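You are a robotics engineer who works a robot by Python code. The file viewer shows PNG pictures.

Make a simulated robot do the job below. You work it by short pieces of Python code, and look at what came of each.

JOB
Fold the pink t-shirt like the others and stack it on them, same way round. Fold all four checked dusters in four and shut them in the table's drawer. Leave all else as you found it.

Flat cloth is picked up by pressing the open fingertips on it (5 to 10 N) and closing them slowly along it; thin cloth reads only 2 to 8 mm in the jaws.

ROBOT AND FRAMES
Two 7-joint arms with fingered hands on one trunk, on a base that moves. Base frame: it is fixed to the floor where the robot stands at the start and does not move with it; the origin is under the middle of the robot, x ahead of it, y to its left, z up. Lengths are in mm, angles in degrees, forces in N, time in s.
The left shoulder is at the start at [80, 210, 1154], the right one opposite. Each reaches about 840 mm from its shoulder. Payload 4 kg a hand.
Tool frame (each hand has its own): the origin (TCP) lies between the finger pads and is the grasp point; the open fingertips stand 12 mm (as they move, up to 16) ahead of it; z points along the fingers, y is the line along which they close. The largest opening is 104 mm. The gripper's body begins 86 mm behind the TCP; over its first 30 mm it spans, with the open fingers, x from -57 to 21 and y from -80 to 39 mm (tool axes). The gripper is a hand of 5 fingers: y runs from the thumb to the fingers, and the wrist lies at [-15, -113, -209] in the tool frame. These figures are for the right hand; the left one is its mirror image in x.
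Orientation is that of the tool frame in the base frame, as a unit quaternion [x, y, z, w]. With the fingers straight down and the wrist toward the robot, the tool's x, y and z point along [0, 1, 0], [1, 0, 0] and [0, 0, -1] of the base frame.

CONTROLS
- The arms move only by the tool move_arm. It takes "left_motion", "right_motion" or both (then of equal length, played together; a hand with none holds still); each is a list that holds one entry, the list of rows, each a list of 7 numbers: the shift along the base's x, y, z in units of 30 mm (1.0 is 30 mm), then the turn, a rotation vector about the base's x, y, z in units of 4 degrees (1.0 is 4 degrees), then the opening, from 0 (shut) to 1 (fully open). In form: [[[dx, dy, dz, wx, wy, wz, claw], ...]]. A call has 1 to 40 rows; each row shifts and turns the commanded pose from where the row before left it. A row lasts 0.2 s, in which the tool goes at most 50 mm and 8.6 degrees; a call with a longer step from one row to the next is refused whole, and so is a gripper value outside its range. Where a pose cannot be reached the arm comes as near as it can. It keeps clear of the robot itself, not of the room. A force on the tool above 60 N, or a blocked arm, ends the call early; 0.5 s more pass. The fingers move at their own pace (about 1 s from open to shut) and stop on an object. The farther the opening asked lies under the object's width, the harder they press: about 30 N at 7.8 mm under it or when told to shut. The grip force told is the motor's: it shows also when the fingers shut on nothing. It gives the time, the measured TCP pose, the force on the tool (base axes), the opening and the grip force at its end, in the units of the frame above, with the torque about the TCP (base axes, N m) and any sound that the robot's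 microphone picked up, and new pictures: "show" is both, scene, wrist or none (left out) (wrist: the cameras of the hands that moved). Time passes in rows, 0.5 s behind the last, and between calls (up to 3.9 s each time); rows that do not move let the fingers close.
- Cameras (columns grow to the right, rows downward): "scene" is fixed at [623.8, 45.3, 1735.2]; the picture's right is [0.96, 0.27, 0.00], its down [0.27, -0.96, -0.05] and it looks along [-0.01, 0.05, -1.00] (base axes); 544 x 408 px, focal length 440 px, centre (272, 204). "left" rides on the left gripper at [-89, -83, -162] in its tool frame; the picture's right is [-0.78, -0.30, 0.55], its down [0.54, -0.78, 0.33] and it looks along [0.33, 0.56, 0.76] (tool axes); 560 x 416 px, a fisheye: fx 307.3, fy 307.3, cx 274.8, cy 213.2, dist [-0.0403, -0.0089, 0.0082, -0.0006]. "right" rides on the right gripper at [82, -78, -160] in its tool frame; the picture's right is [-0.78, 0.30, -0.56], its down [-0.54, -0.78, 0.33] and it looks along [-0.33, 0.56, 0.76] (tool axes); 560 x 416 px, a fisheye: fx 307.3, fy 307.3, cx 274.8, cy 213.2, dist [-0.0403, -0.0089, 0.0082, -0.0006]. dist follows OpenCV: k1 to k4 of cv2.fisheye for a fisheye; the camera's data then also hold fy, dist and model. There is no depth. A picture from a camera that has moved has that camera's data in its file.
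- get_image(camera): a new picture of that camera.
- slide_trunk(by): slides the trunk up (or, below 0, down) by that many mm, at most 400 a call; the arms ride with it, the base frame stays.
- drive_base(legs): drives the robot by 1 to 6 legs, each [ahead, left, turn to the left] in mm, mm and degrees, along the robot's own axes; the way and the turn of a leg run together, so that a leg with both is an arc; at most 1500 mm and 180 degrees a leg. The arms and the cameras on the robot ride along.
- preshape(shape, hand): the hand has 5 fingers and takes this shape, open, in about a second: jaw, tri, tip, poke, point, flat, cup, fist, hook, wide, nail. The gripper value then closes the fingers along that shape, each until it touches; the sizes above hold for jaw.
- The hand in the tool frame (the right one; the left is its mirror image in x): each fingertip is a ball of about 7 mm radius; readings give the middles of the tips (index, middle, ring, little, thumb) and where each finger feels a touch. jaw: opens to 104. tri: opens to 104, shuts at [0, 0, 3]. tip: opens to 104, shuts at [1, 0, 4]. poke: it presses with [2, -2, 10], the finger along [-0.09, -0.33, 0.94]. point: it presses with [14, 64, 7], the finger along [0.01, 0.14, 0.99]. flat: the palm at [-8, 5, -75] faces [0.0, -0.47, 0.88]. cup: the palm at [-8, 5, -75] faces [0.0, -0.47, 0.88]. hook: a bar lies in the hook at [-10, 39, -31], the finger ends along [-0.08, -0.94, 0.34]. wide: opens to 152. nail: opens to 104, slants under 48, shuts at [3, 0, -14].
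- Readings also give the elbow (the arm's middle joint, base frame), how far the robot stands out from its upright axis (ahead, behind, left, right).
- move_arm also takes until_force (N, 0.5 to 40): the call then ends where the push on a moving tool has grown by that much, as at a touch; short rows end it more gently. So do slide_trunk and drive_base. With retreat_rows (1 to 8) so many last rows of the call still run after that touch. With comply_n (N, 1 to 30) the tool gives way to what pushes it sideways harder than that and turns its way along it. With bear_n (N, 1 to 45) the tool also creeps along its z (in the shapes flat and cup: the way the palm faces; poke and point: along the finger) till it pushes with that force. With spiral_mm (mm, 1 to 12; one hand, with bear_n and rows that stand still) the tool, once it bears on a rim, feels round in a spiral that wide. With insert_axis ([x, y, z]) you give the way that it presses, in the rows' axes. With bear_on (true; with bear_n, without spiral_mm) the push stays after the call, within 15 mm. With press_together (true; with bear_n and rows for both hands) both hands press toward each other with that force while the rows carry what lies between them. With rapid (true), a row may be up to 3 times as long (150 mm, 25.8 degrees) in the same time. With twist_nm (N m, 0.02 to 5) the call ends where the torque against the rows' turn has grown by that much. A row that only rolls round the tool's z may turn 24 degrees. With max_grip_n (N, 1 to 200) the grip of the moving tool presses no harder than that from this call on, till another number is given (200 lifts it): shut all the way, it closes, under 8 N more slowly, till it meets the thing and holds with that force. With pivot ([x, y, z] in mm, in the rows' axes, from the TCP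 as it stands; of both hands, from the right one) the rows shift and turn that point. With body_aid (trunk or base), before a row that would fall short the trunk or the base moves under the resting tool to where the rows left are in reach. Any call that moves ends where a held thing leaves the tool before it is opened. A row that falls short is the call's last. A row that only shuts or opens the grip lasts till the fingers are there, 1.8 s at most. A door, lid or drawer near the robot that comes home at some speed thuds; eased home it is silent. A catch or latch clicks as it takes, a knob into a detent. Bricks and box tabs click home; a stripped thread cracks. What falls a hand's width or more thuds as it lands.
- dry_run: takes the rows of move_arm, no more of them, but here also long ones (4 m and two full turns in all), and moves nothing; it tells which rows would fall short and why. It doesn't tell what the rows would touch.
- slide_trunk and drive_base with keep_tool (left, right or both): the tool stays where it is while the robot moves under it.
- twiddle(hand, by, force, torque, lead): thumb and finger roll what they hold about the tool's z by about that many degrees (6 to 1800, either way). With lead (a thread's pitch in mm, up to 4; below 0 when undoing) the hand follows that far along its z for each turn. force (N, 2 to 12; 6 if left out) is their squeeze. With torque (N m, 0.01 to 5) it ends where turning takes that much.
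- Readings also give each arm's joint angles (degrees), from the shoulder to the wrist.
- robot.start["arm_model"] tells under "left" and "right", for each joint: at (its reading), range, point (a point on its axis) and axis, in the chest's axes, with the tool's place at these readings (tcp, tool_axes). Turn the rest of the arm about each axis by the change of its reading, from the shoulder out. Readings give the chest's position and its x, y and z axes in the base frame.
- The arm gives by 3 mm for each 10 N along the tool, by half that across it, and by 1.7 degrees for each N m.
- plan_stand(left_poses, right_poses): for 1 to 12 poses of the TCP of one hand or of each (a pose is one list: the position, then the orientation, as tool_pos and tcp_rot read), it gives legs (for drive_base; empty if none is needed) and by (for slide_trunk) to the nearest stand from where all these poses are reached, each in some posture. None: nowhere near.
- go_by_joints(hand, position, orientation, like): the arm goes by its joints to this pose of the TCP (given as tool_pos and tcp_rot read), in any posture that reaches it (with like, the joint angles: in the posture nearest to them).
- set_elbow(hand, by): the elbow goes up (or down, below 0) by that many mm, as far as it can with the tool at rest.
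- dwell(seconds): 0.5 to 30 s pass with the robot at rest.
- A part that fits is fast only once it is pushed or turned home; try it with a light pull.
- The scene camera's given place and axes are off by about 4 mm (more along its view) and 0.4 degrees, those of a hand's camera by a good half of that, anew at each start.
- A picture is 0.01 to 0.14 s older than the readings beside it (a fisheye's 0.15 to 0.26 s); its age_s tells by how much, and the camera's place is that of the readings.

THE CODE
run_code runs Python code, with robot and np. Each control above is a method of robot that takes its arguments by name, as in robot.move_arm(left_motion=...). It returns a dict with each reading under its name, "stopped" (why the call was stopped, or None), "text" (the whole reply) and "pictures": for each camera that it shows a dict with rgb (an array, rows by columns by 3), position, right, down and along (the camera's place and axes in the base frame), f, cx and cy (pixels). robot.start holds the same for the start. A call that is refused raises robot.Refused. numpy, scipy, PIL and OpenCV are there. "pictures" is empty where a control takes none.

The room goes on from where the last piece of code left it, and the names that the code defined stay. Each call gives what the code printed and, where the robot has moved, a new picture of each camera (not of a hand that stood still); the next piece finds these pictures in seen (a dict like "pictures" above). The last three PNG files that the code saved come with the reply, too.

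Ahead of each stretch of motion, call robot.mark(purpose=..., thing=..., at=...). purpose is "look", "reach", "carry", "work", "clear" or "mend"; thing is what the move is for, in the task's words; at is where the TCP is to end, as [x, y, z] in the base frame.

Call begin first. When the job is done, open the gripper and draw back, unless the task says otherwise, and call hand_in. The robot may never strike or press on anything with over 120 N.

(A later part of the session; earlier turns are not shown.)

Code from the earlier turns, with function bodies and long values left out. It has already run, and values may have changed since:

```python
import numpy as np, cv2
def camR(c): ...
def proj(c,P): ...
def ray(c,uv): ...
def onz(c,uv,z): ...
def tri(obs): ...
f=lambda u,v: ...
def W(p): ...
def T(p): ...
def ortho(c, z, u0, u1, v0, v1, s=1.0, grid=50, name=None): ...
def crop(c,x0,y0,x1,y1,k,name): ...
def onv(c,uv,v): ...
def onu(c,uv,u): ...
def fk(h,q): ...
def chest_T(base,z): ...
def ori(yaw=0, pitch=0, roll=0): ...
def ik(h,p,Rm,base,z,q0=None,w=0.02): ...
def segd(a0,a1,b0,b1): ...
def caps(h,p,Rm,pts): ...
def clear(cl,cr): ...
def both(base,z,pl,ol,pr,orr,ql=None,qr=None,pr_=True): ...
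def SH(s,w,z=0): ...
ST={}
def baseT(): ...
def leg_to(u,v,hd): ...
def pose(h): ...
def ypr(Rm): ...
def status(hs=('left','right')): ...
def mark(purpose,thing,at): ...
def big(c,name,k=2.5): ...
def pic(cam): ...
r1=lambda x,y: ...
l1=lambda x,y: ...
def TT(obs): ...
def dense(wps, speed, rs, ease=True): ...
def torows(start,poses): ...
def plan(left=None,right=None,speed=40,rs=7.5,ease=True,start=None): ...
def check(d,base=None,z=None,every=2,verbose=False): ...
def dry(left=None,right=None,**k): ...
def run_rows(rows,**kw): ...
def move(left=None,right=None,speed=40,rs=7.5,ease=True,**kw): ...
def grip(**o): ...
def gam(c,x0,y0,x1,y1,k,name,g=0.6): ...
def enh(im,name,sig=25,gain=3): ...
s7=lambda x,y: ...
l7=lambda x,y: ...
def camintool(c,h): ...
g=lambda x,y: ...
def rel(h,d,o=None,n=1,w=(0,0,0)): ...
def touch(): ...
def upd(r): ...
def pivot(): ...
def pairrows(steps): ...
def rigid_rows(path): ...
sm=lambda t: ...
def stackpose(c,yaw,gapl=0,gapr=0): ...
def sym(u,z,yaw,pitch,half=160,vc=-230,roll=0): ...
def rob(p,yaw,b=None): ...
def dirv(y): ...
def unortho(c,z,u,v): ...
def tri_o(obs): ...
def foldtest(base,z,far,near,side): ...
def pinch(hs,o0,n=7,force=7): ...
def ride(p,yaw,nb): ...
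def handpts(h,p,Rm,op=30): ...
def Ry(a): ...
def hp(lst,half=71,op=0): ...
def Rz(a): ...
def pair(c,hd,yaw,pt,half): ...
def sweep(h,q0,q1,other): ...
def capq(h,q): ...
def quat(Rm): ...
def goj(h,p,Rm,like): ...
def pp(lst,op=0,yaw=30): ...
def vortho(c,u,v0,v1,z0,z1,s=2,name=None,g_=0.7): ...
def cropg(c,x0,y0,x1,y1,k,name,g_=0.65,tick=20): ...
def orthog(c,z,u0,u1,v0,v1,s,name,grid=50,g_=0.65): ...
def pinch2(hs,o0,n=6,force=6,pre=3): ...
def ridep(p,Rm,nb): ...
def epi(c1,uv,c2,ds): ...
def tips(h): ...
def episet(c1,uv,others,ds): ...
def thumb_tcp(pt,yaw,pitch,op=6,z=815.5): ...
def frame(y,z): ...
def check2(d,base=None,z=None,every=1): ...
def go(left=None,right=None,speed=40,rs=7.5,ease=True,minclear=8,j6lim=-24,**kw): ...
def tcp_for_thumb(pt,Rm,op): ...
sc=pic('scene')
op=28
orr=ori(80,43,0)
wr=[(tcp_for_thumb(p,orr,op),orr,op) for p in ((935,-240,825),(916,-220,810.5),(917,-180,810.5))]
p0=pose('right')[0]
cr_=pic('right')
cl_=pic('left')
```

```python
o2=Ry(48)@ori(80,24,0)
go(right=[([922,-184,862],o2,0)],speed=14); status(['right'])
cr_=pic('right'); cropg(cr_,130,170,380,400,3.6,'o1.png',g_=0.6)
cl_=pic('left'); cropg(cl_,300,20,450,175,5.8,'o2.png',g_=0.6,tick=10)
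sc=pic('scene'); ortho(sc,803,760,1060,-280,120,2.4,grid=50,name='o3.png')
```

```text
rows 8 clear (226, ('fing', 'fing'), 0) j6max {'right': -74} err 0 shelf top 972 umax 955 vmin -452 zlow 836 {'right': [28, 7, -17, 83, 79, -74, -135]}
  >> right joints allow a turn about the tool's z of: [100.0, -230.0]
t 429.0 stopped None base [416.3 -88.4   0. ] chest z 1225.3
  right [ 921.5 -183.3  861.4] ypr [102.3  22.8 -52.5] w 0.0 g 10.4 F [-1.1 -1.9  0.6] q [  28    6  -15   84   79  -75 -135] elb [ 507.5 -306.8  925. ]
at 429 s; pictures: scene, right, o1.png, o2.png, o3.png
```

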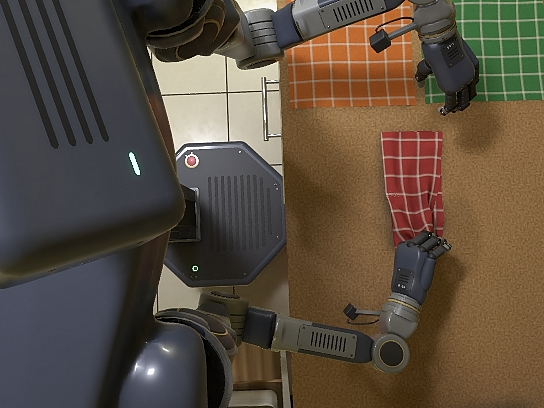

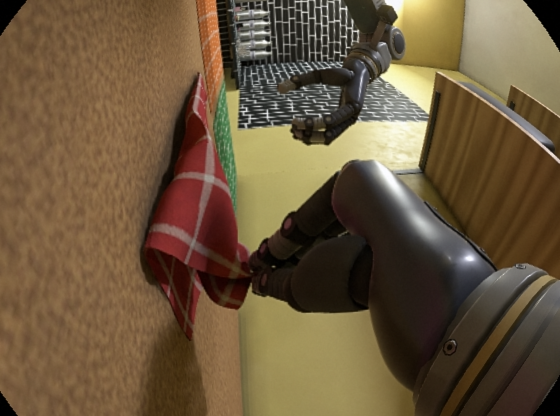

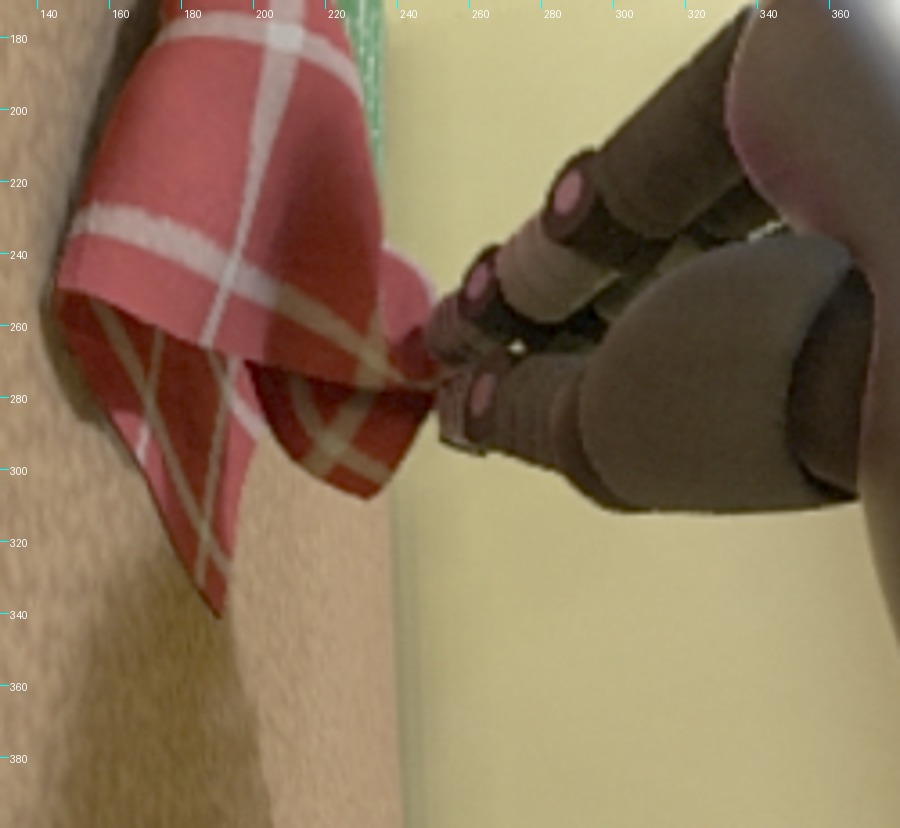

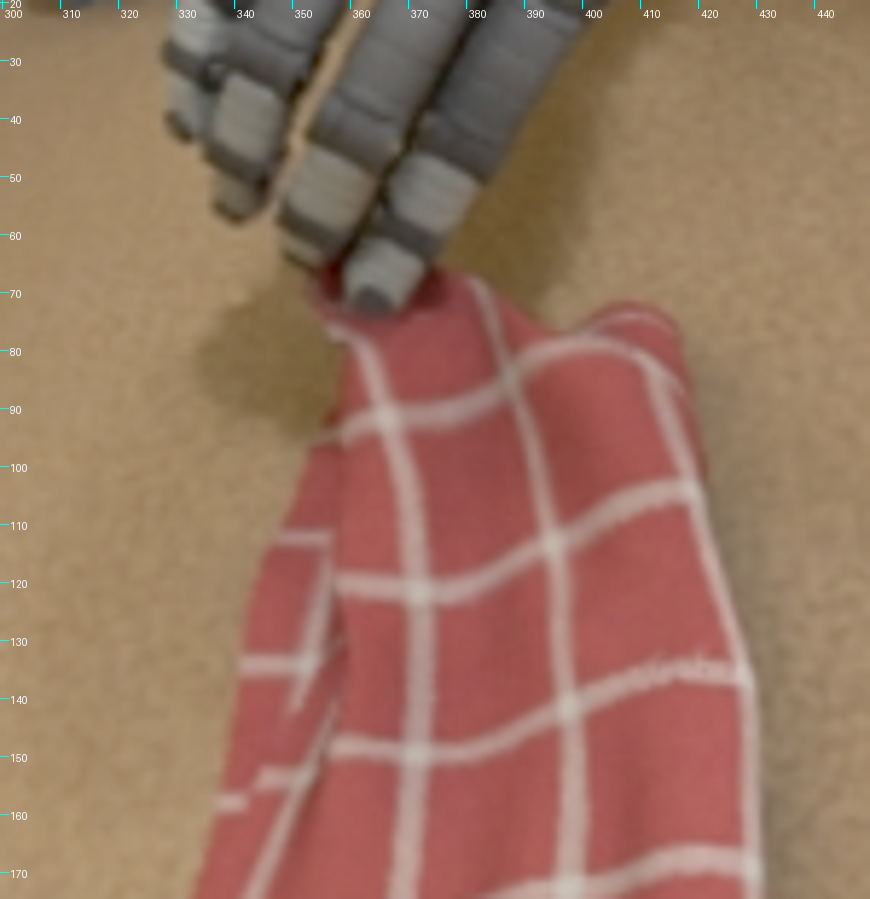

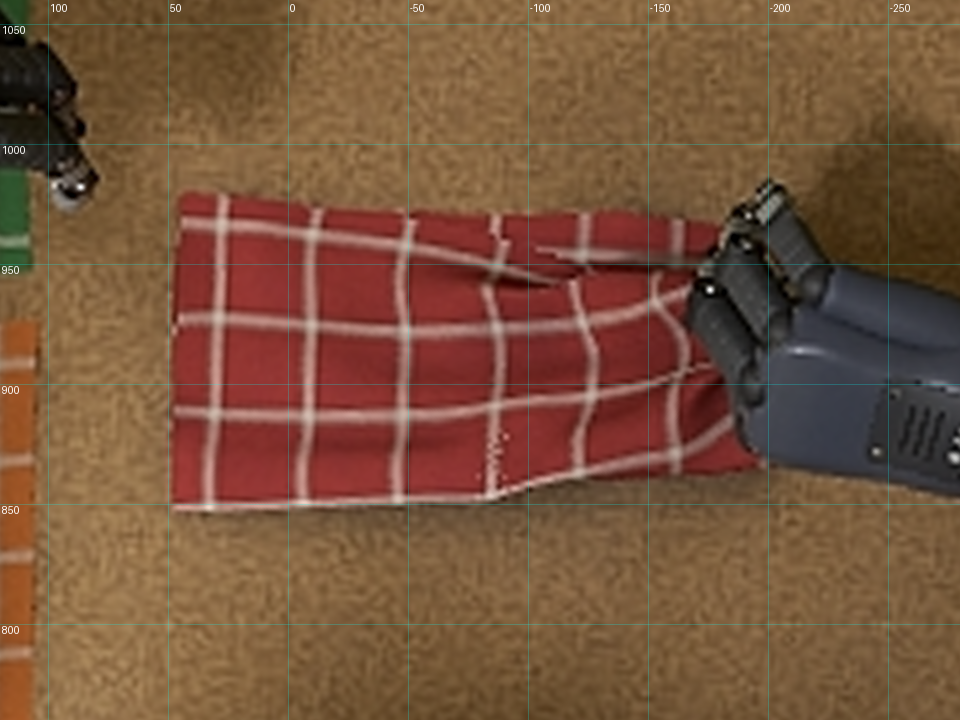

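```python
o3=Ry(40)@ori(80,26,0)
go(right=[([908,-186,842],Ry(45)@ori(80,24,0),0),([899,-189,826],o3,0)],speed=10)
sc=pic('scene'); ortho(sc,803,760,1060,-280,120,2.4,grid=50,name='o1.png')
cr_=pic('right'); cropg(cr_,130,170,380,400,3.6,'o2.png',g_=0.6)
cl_=pic('left'); cropg(cl_,300,20,450,175,5.8,'o3.png',g_=0.6,tick=10)
```

```text
rows 6 clear (227, ('hand', 'hand'), 0) j6max {'right': -74} err 0 shelf top 891 umax 952 vmin -434 zlow 817 {'right': [29, 6, -15, 79, 78, -78, -133]}
  >> right joints allow a turn about the tool's z of: [190.0, -230.0]
at 436 s; pictures: scene, right, o1.png, o2.png, o3.png
```

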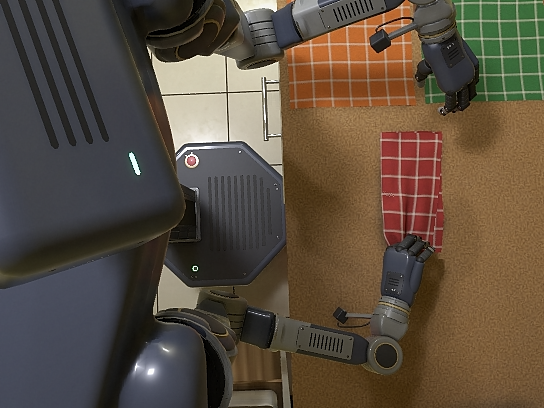

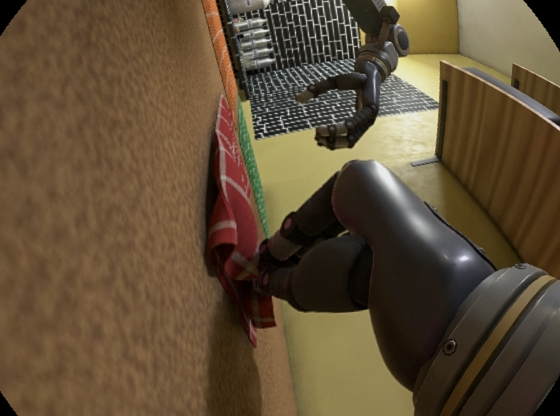

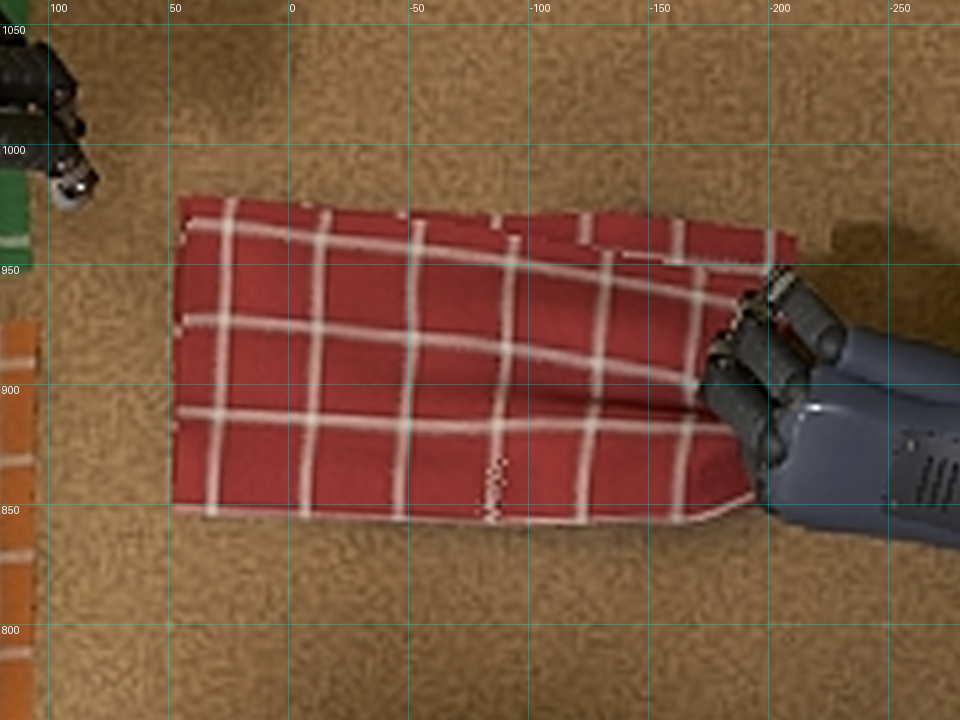

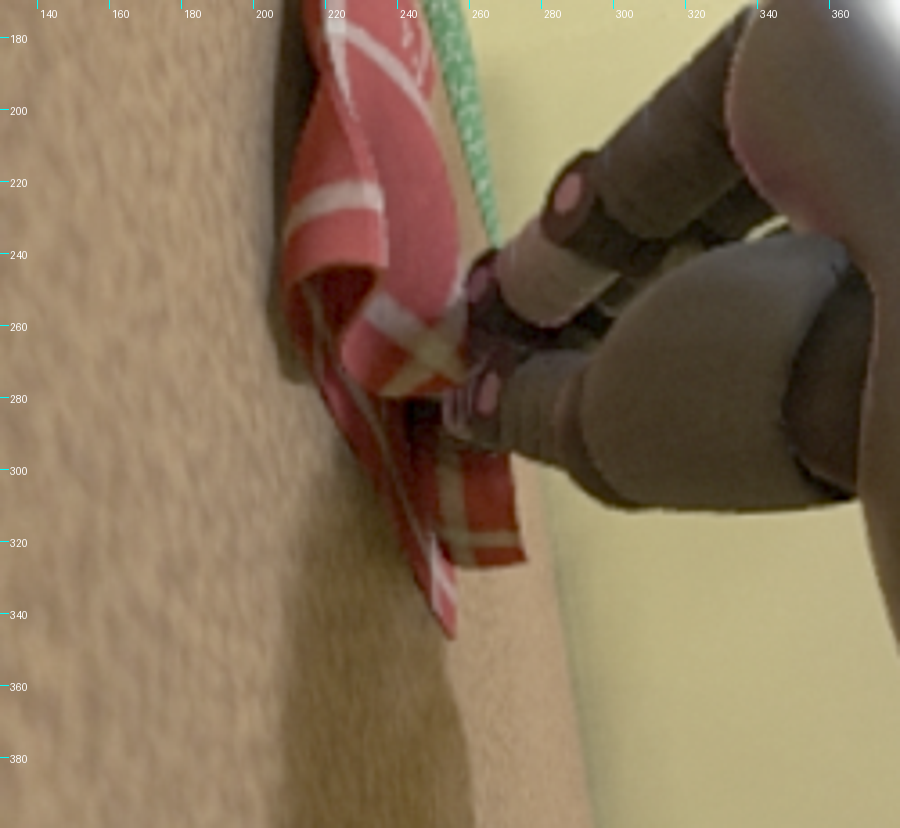

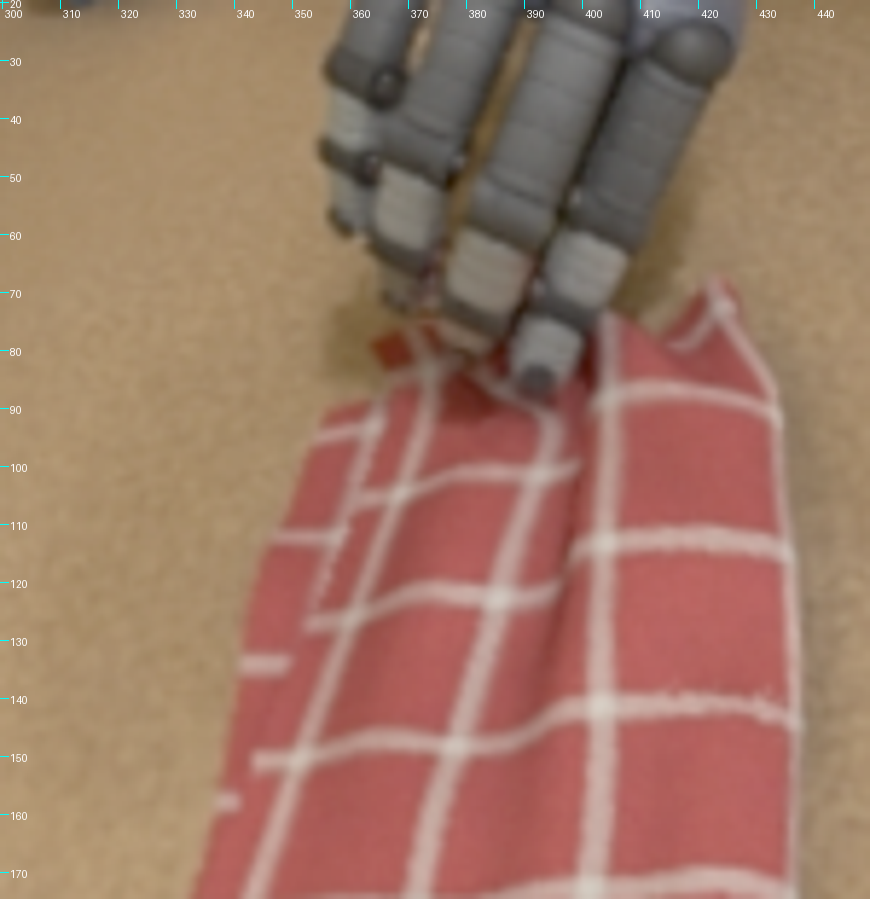

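```python
p0=pose('right')[0]
rows={'right':rel('right',[9,1,0],0)+rel('right',[0,0,1],18)+rel('right',[0,-16,3],20)+rel('right',[0,-22,8],20)}
run_rows(rows)
mark('reach','end of the red duster',[905,-170,814])
ol=ori(-88,1.5,0)
go(left=[([915,0,915],ori(-75,6,0),46),([905,-150,880],ol,46)],right=[([905,-290,880],Ry(22)@ori(70,22,0),30),([890,-400,950],ori(40,16,0),50)],speed=38); status()
sc=pic('scene'); ortho(sc,803,760,1060,-280,120,2.4,grid=50,name='o1.png')
cl_=pic('left'); cr_=pic('right'); orthog(cr_,803,800,1020,-260,80,2.8,'o2.png',g_=0.8); orthog(cl_,803,800,1020,-260,80,2.8,'o3.png',g_=0.8)
```

```text
>> right joints allow a turn about the tool's z of: [100.0, -230.0]
rows 10 clear (177, ('hand', 'fing'), 9) j6max {'left': -80, 'right': -85} err 0 shelf top 1164 umax 981 vmin -571 zlow 844 {'left': [2, 43, -38, 69, 56, -80, -52], 'right': [42, 25, -5, 96, 54, -99, -57]}
  >> left joints allow a turn about the tool's z of: [80.0, -210.0] | right joints allow a turn about the tool's z of: [270.0, -150.0]
t 440.0 stopped None base [416.3 -88.4   0. ] chest z 1225.4
  left [ 904.8 -150.8  880.2] ypr [-88.3   1.5  -0.3] w 46.1 g 0.0 F [-0.2 -3.2 -0.6] q [  2  42 -39  71  56 -81 -51] elb [687.5 142.7 993. ]
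  right [ 890.5 -399.9  949.4] ypr [39.9 15.8  0.1] w 49.6 g 0.1 F [-2.1 -0.2 -0.8] q [ 45  25  -7  98  55 -99 -56] elb [ 573.4 -373.1  945. ]
at 440 s; pictures: scene, right, left, o1.png, o2.png, o3.png
```

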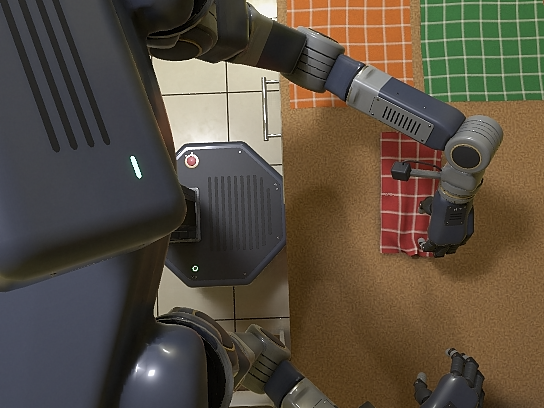

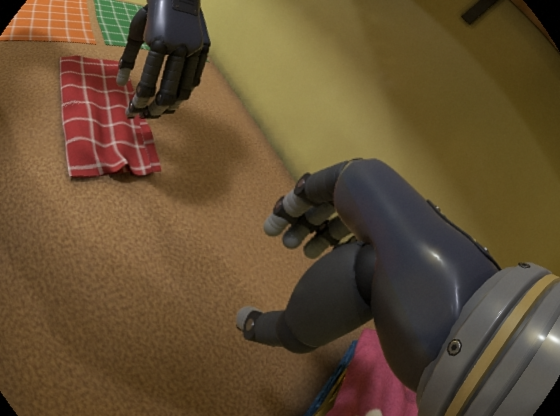

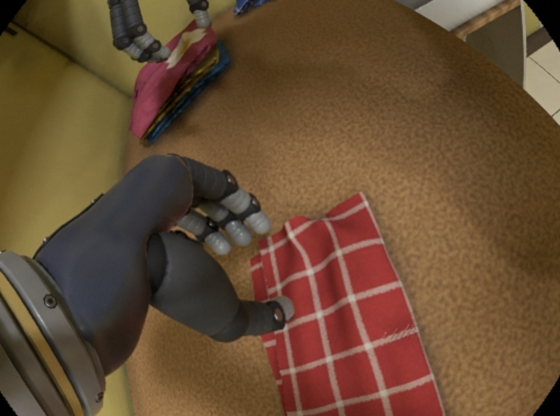

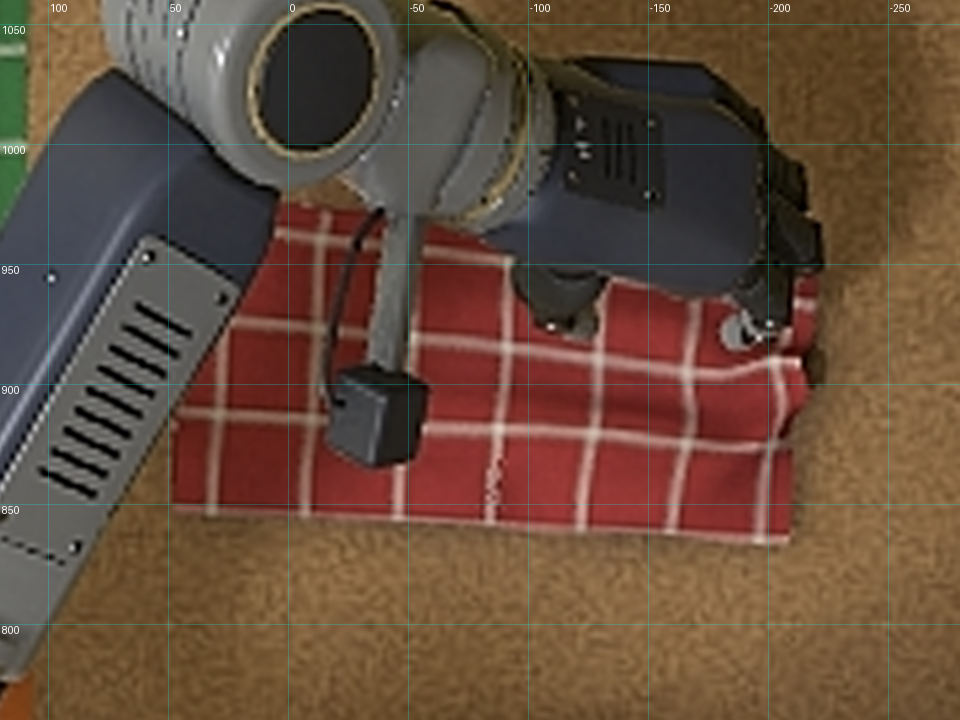

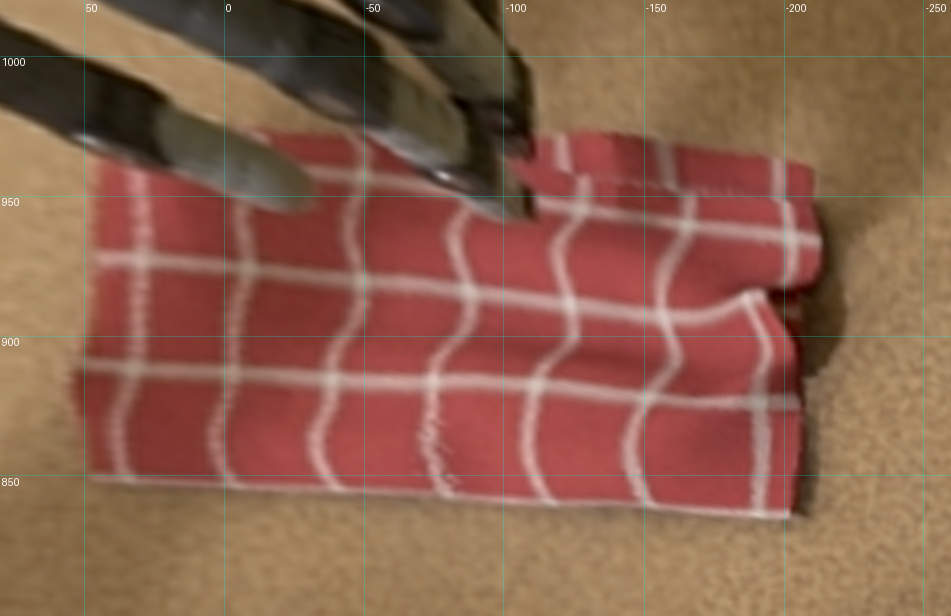

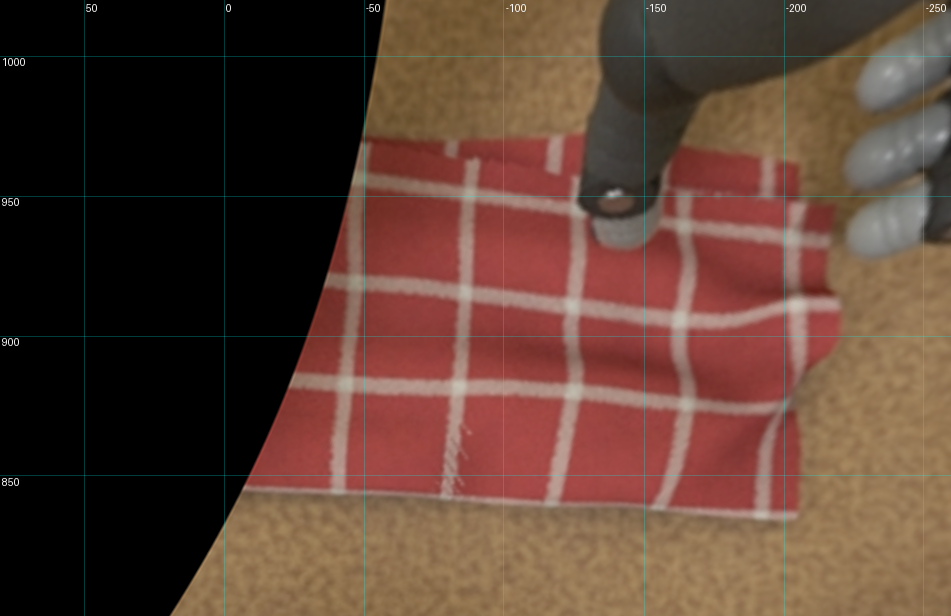

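```python
def pinch3(hs,o0,force=8,g=9,n=7):
    grip(**{h:[o0[h]]*4 for h in hs},bear_n=force,max_grip_n=g)
    status(hs); print({h:ST[h+'_fingertips'] for h in hs})
    grip(**{h:list(np.linspace(o0[h],0,n+1)[1:])+[0,0,0] for h in hs},bear_n=force,max_grip_n=g)
    status(hs); print({h:ST[h+'_fingertips'] for h in hs})
ol=ori(-92,1.5,0)
go(left=[([896,-165,845],ol,46),([896,-165,817],ol,46)],speed=[26,16])
pinch3(('left',),{'left':46})
cl_=pic('left'); cropg(cl_,170,130,420,380,3.6,'o1.png',g_=0.7)
cr_=pic('right'); cropg(cr_,40,40,200,200,5.5,'o2.png',g_=0.7)
```

```text
rows 5 clear (164, ('hand', 'fing'), 1) j6max {'left': -73} err 0 shelf top 1127 umax 967 vmin -219 zlow 832 {'left': [-1, 40, -40, 61, 57, -73, -61]}
  >> left joints allow a turn about the tool's z of: [60.0, -190.0]
  >> left joints allow a turn about the tool's z of: [60.0, -190.0]
t 442.3 stopped None base [416.3 -88.4   0. ] chest z 1225.5
  left [ 896.9 -164.6  812.7] ypr [-91.9   1.6   0.5] w 46.3 g 0.2 F [-1.5 -1.8  8.7] q [ -1  39 -40  62  56 -73 -61] elb [674.  133.3 982. ]
{'left': [[-6.3, 29.8, 3.9], [10.9, 29.1, 4.1], [27.2, 31.7, -0.3], [42.6, 33.2, -12.5], [0.2, -31.7, 2.8]]}
  >> left joints allow a turn about the tool's z of: [60.0, -190.0]
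t 445.6 stopped None base [416.3 -88.4   0. ] chest z 1225.4
  left [ 896.5 -167.9  811.6] ypr [-91.9   2.4   0.4] w 9.2 g 9.0 F [-0.7 -5.8  7.9] q [ -1  38 -39  62  57 -72 -62] elb [672.8 132.7 981. ]
{'left': [[-5.0, 10.4, 2.6], [10.9, 9.7, 3.7], [28.6, 6.8, 0.8], [42.4, 8.9, -12.2], [-0.9, -1.9, -0.1]]}
at 446 s; pictures: scene, left, o1.png, o2.png
```

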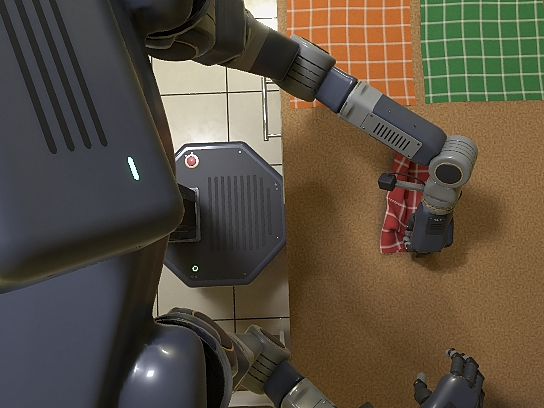

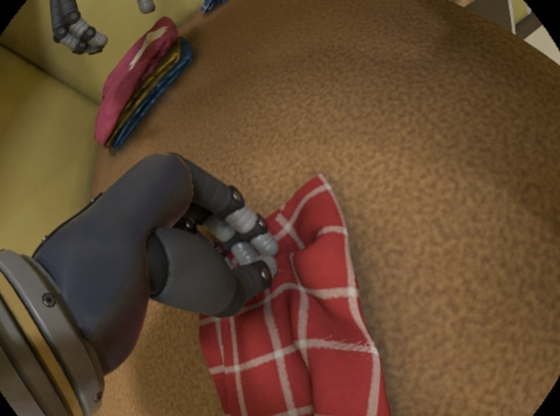

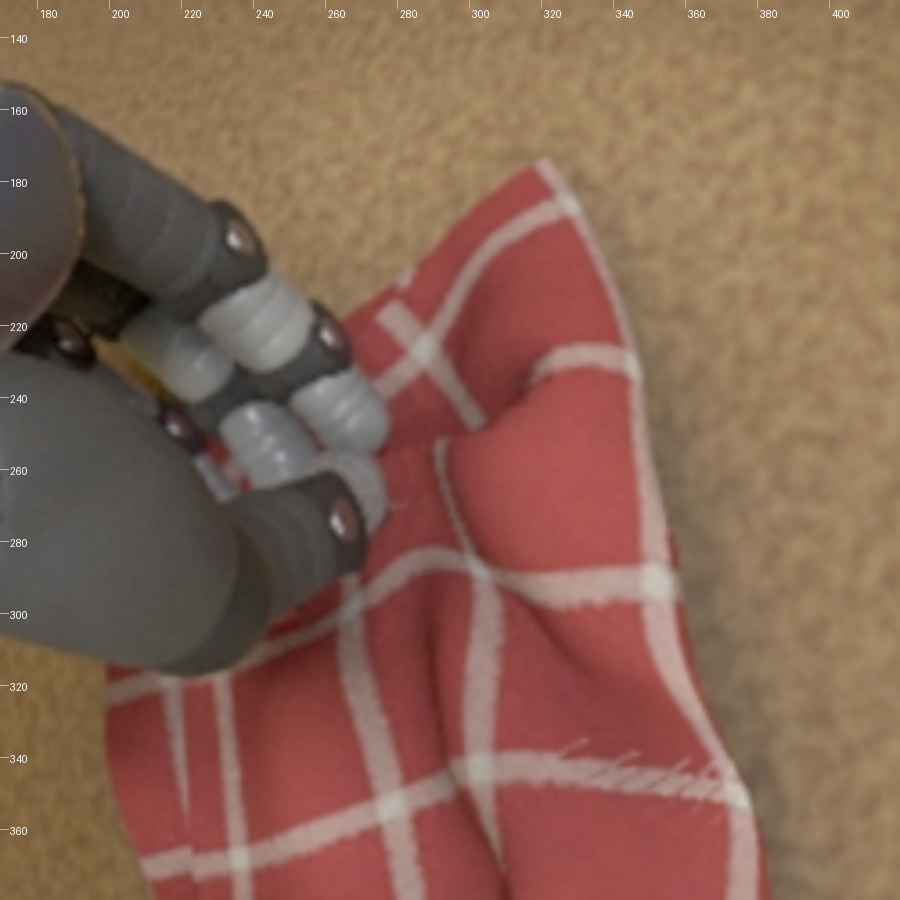

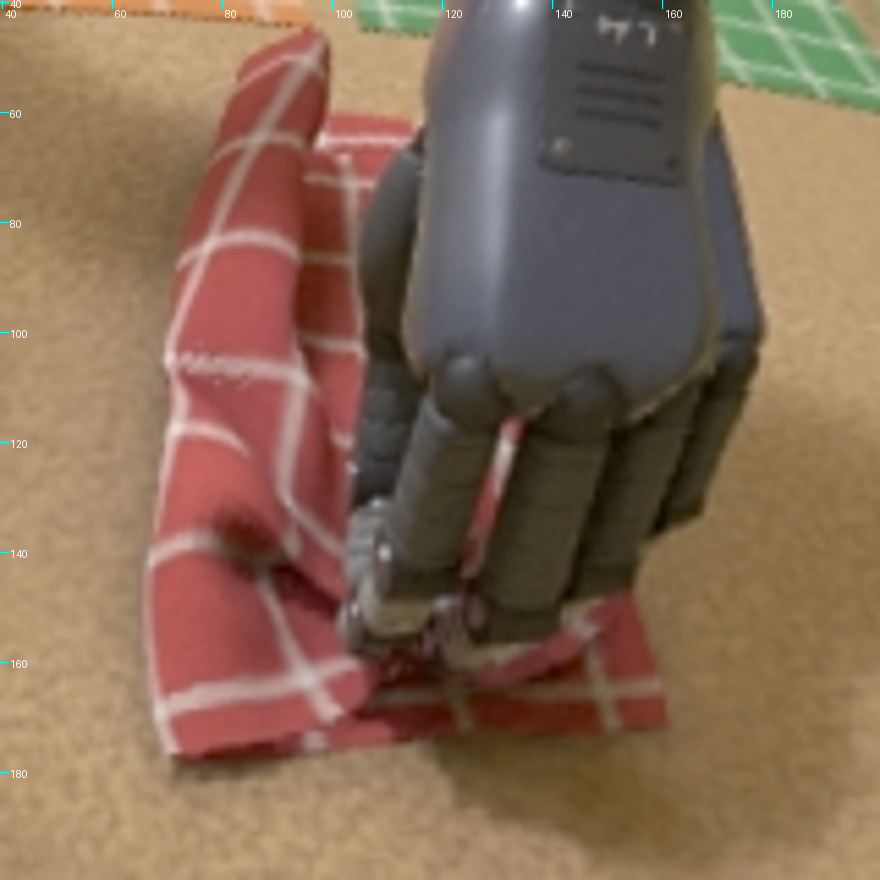

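```python
mark('mend','end of the red duster',[896,-185,830])
grip(left=[10,20,30,40,46],bear_n=5); status(['left'])
go(left=[([896,-168,835],ol,46),([896,-184,842],ol,50)],speed=14)
cl_=pic('left'); cr_=pic('right'); cropg(cr_,40,30,200,200,5.2,'o1.png',g_=0.7); orthog(cl_,803,800,1020,-260,-20,3.6,'o2.png',g_=0.8,grid=25)
```

```text
>> left joints allow a turn about the tool's z of: [60.0, -190.0]
t 447.9 stopped None base [416.3 -88.4   0. ] chest z 1225.3
  left [ 897.2 -164.7  812.3] ypr [-91.9   1.6   0.5] w 49.3 g 8.9 F [-0.9 -1.2  5.6] q [ -1  39 -39  62  56 -73 -61] elb [673.1 133.6 981. ]
rows 4 clear (146, ('hand', 'fing'), 3) j6max {'left': -74} err 0 shelf top 1100 umax 967 vmin -238 zlow 837 {'left': [-4, 43, -39, 62, 57, -75, -57]}
  >> left joints allow a turn about the tool's z of: [60.0, -190.0]
at 449 s; pictures: scene, left, o1.png, o2.png
```

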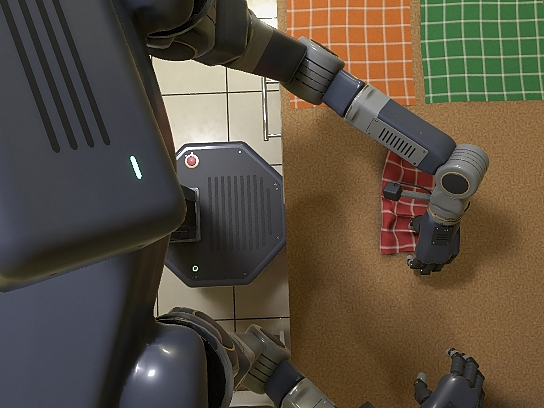

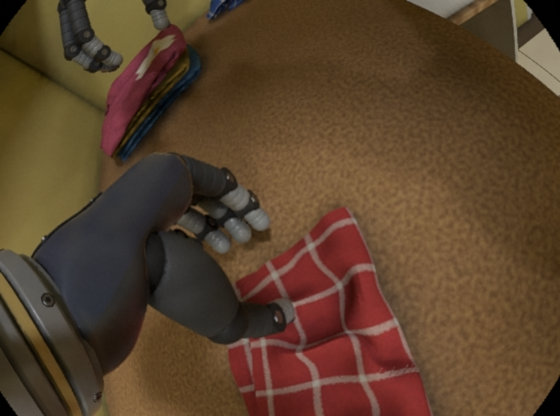

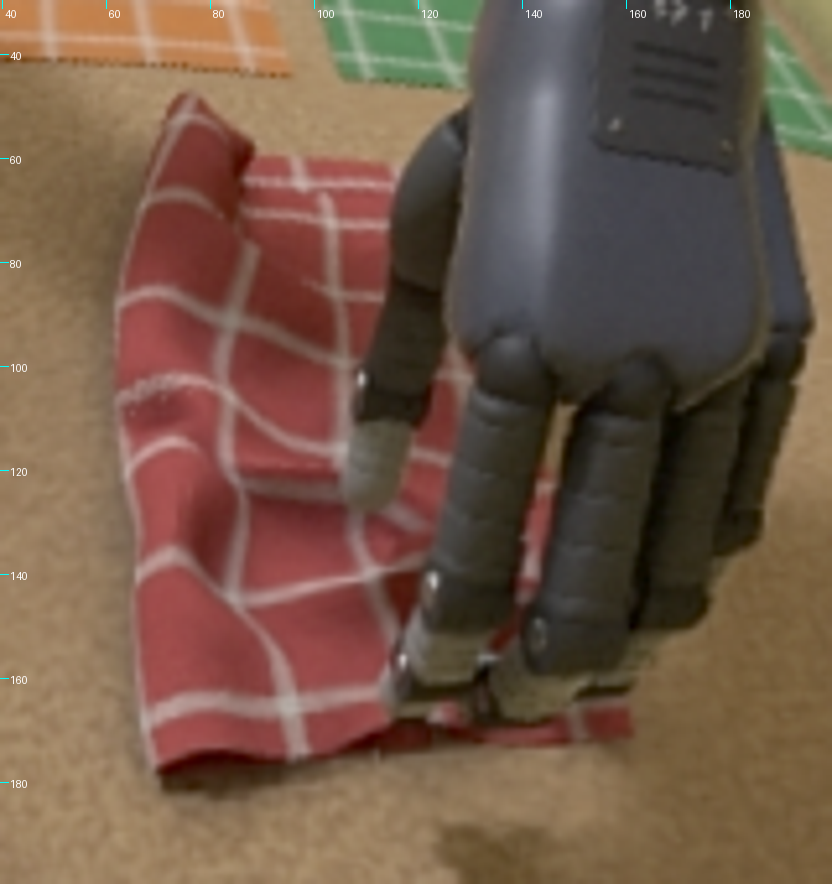

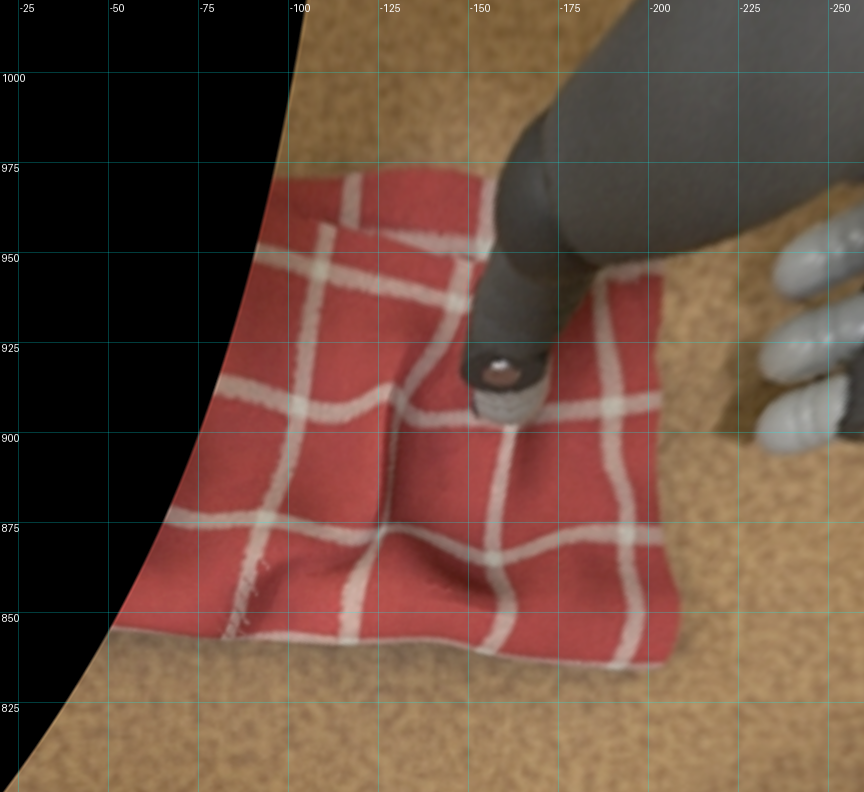

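```python
ol=ori(-92,-1,0)
go(left=[([896,-184,817],ol,48)],speed=14)
pinch3(('left',),{'left':48})
cl_=pic('left'); cropg(cl_,170,130,420,380,3.6,'o1.png',g_=0.7)
cr_=pic('right'); cropg(cr_,40,40,200,200,5.5,'o2.png',g_=0.7)
```

```text
rows 2 clear (148, ('hand', 'fing'), 0) j6max {'left': -72} err 0 shelf top 1089 umax 967 vmin -241 zlow 832 {'left': [-5, 42, -40, 58, 55, -72, -58]}
  >> left joints allow a turn about the tool's z of: [50.0, -170.0]
  >> left joints allow a turn about the tool's z of: [50.0, -170.0]
t 451.2 stopped None base [416.3 -88.4   0. ] chest z 1225.5
  left [ 896.  -184.1  811.2] ypr [-92.1  -0.5  -0.1] w 48.6 g 0.0 F [-1.2 -1.4  7.4] q [ -5  41 -40  59  55 -72 -58] elb [684.3 119.5 990. ]
{'left': [[-6.6, 29.4, 4.4], [11.3, 31.3, 4.0], [28.0, 32.6, 1.1], [42.8, 33.7, -11.9], [0.0, -33.1, 3.4]]}
  >> left joints allow a turn about the tool's z of: [50.0, -170.0]
t 453.9 stopped None base [416.3 -88.3   0. ] chest z 1225.4
  left [ 896.8 -186.6  810.4] ypr [-92.1  -0.1   0. ] w 16.7 g 9.8 F [-1.4 -5.7  7.5] q [ -6  41 -39  59  56 -71 -58] elb [684.  118.6 990. ]
{'left': [[-5.9, 12.9, 2.8], [11.3, 14.4, 3.0], [27.7, 12.2, -0.1], [42.3, 13.3, -12.1], [-0.8, -7.2, 0.0]]}
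at 454 s; pictures: scene, left, o1.png, o2.png
```

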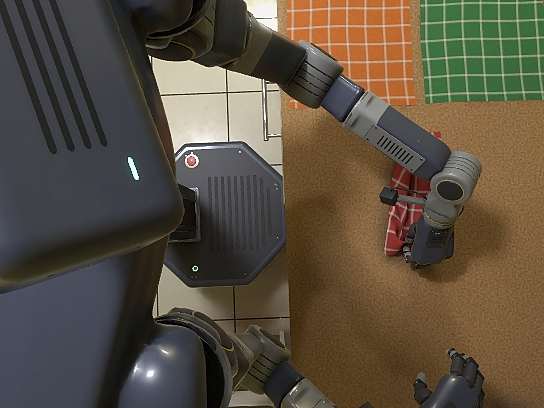

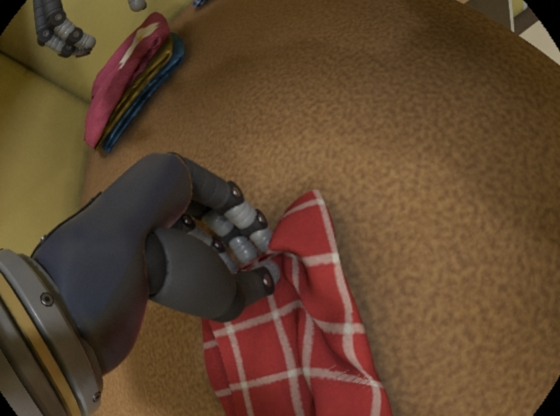

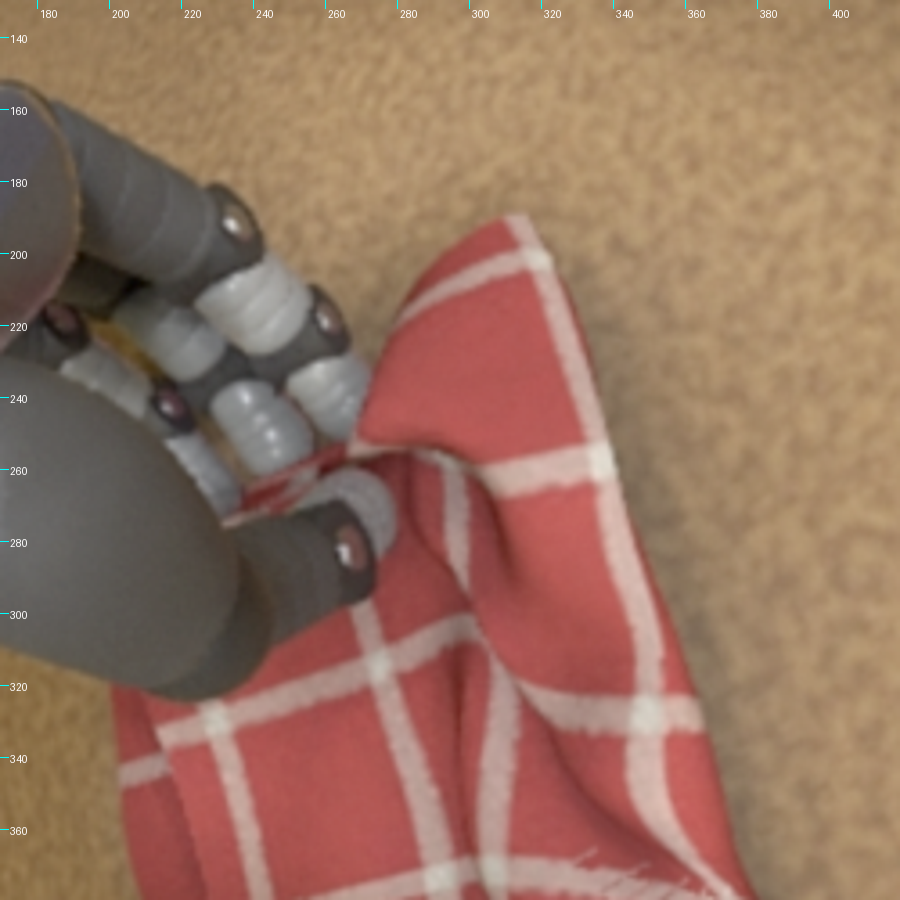

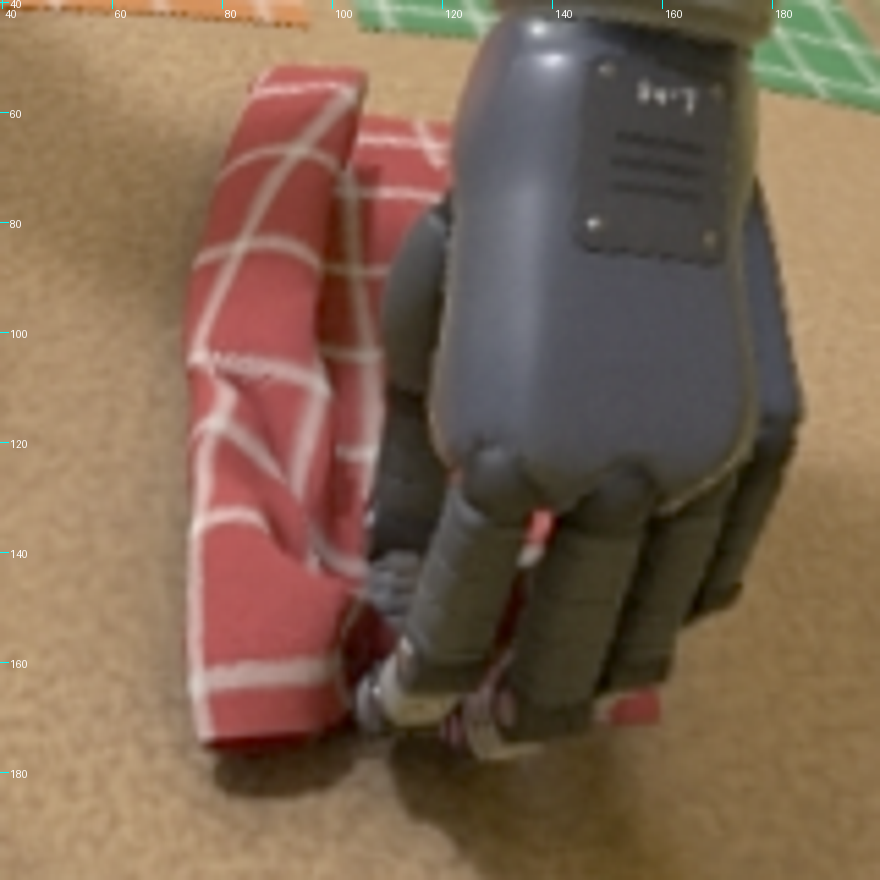

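```python
mark('work','fold the red duster in four',[900,-25,838])
grip(left=[0,0],max_grip_n=16)
go(left=[([897,-178,835],ori(-92,3,0),0),([898,-160,862],ori(-92,12,0),0)],speed=[12,16]); status(['left'])
cl_=pic('left'); cropg(cl_,170,130,420,400,3.4,'o1.png',g_=0.7)
cr_=pic('right'); cropg(cr_,40,30,200,200,5.2,'o2.png',g_=0.7)
```

```text
>> left joints allow a turn about the tool's z of: [50.0, -170.0]
rows 6 clear (151, ('hand', 'fing'), 0) j6max {'left': -72} err 0 shelf top 1095 umax 970 vmin -241 zlow 831 {'left': [3, 38, -34, 66, 64, -76, -65]}
  >> left joints allow a turn about the tool's z of: [100.0, -230.0]
t 456.9 stopped None base [416.3 -88.4   0. ] chest z 1225.3
  left [ 898.1 -156.   856.7] ypr [-92.   11.2  -0.1] w 6.4 g 15.7 F [-0.2 -3.4 -0.4] q [  3  36 -34  68  63 -77 -65] elb [662.8 144.3 975. ]
at 457 s; pictures: scene, left, o1.png, o2.png
```

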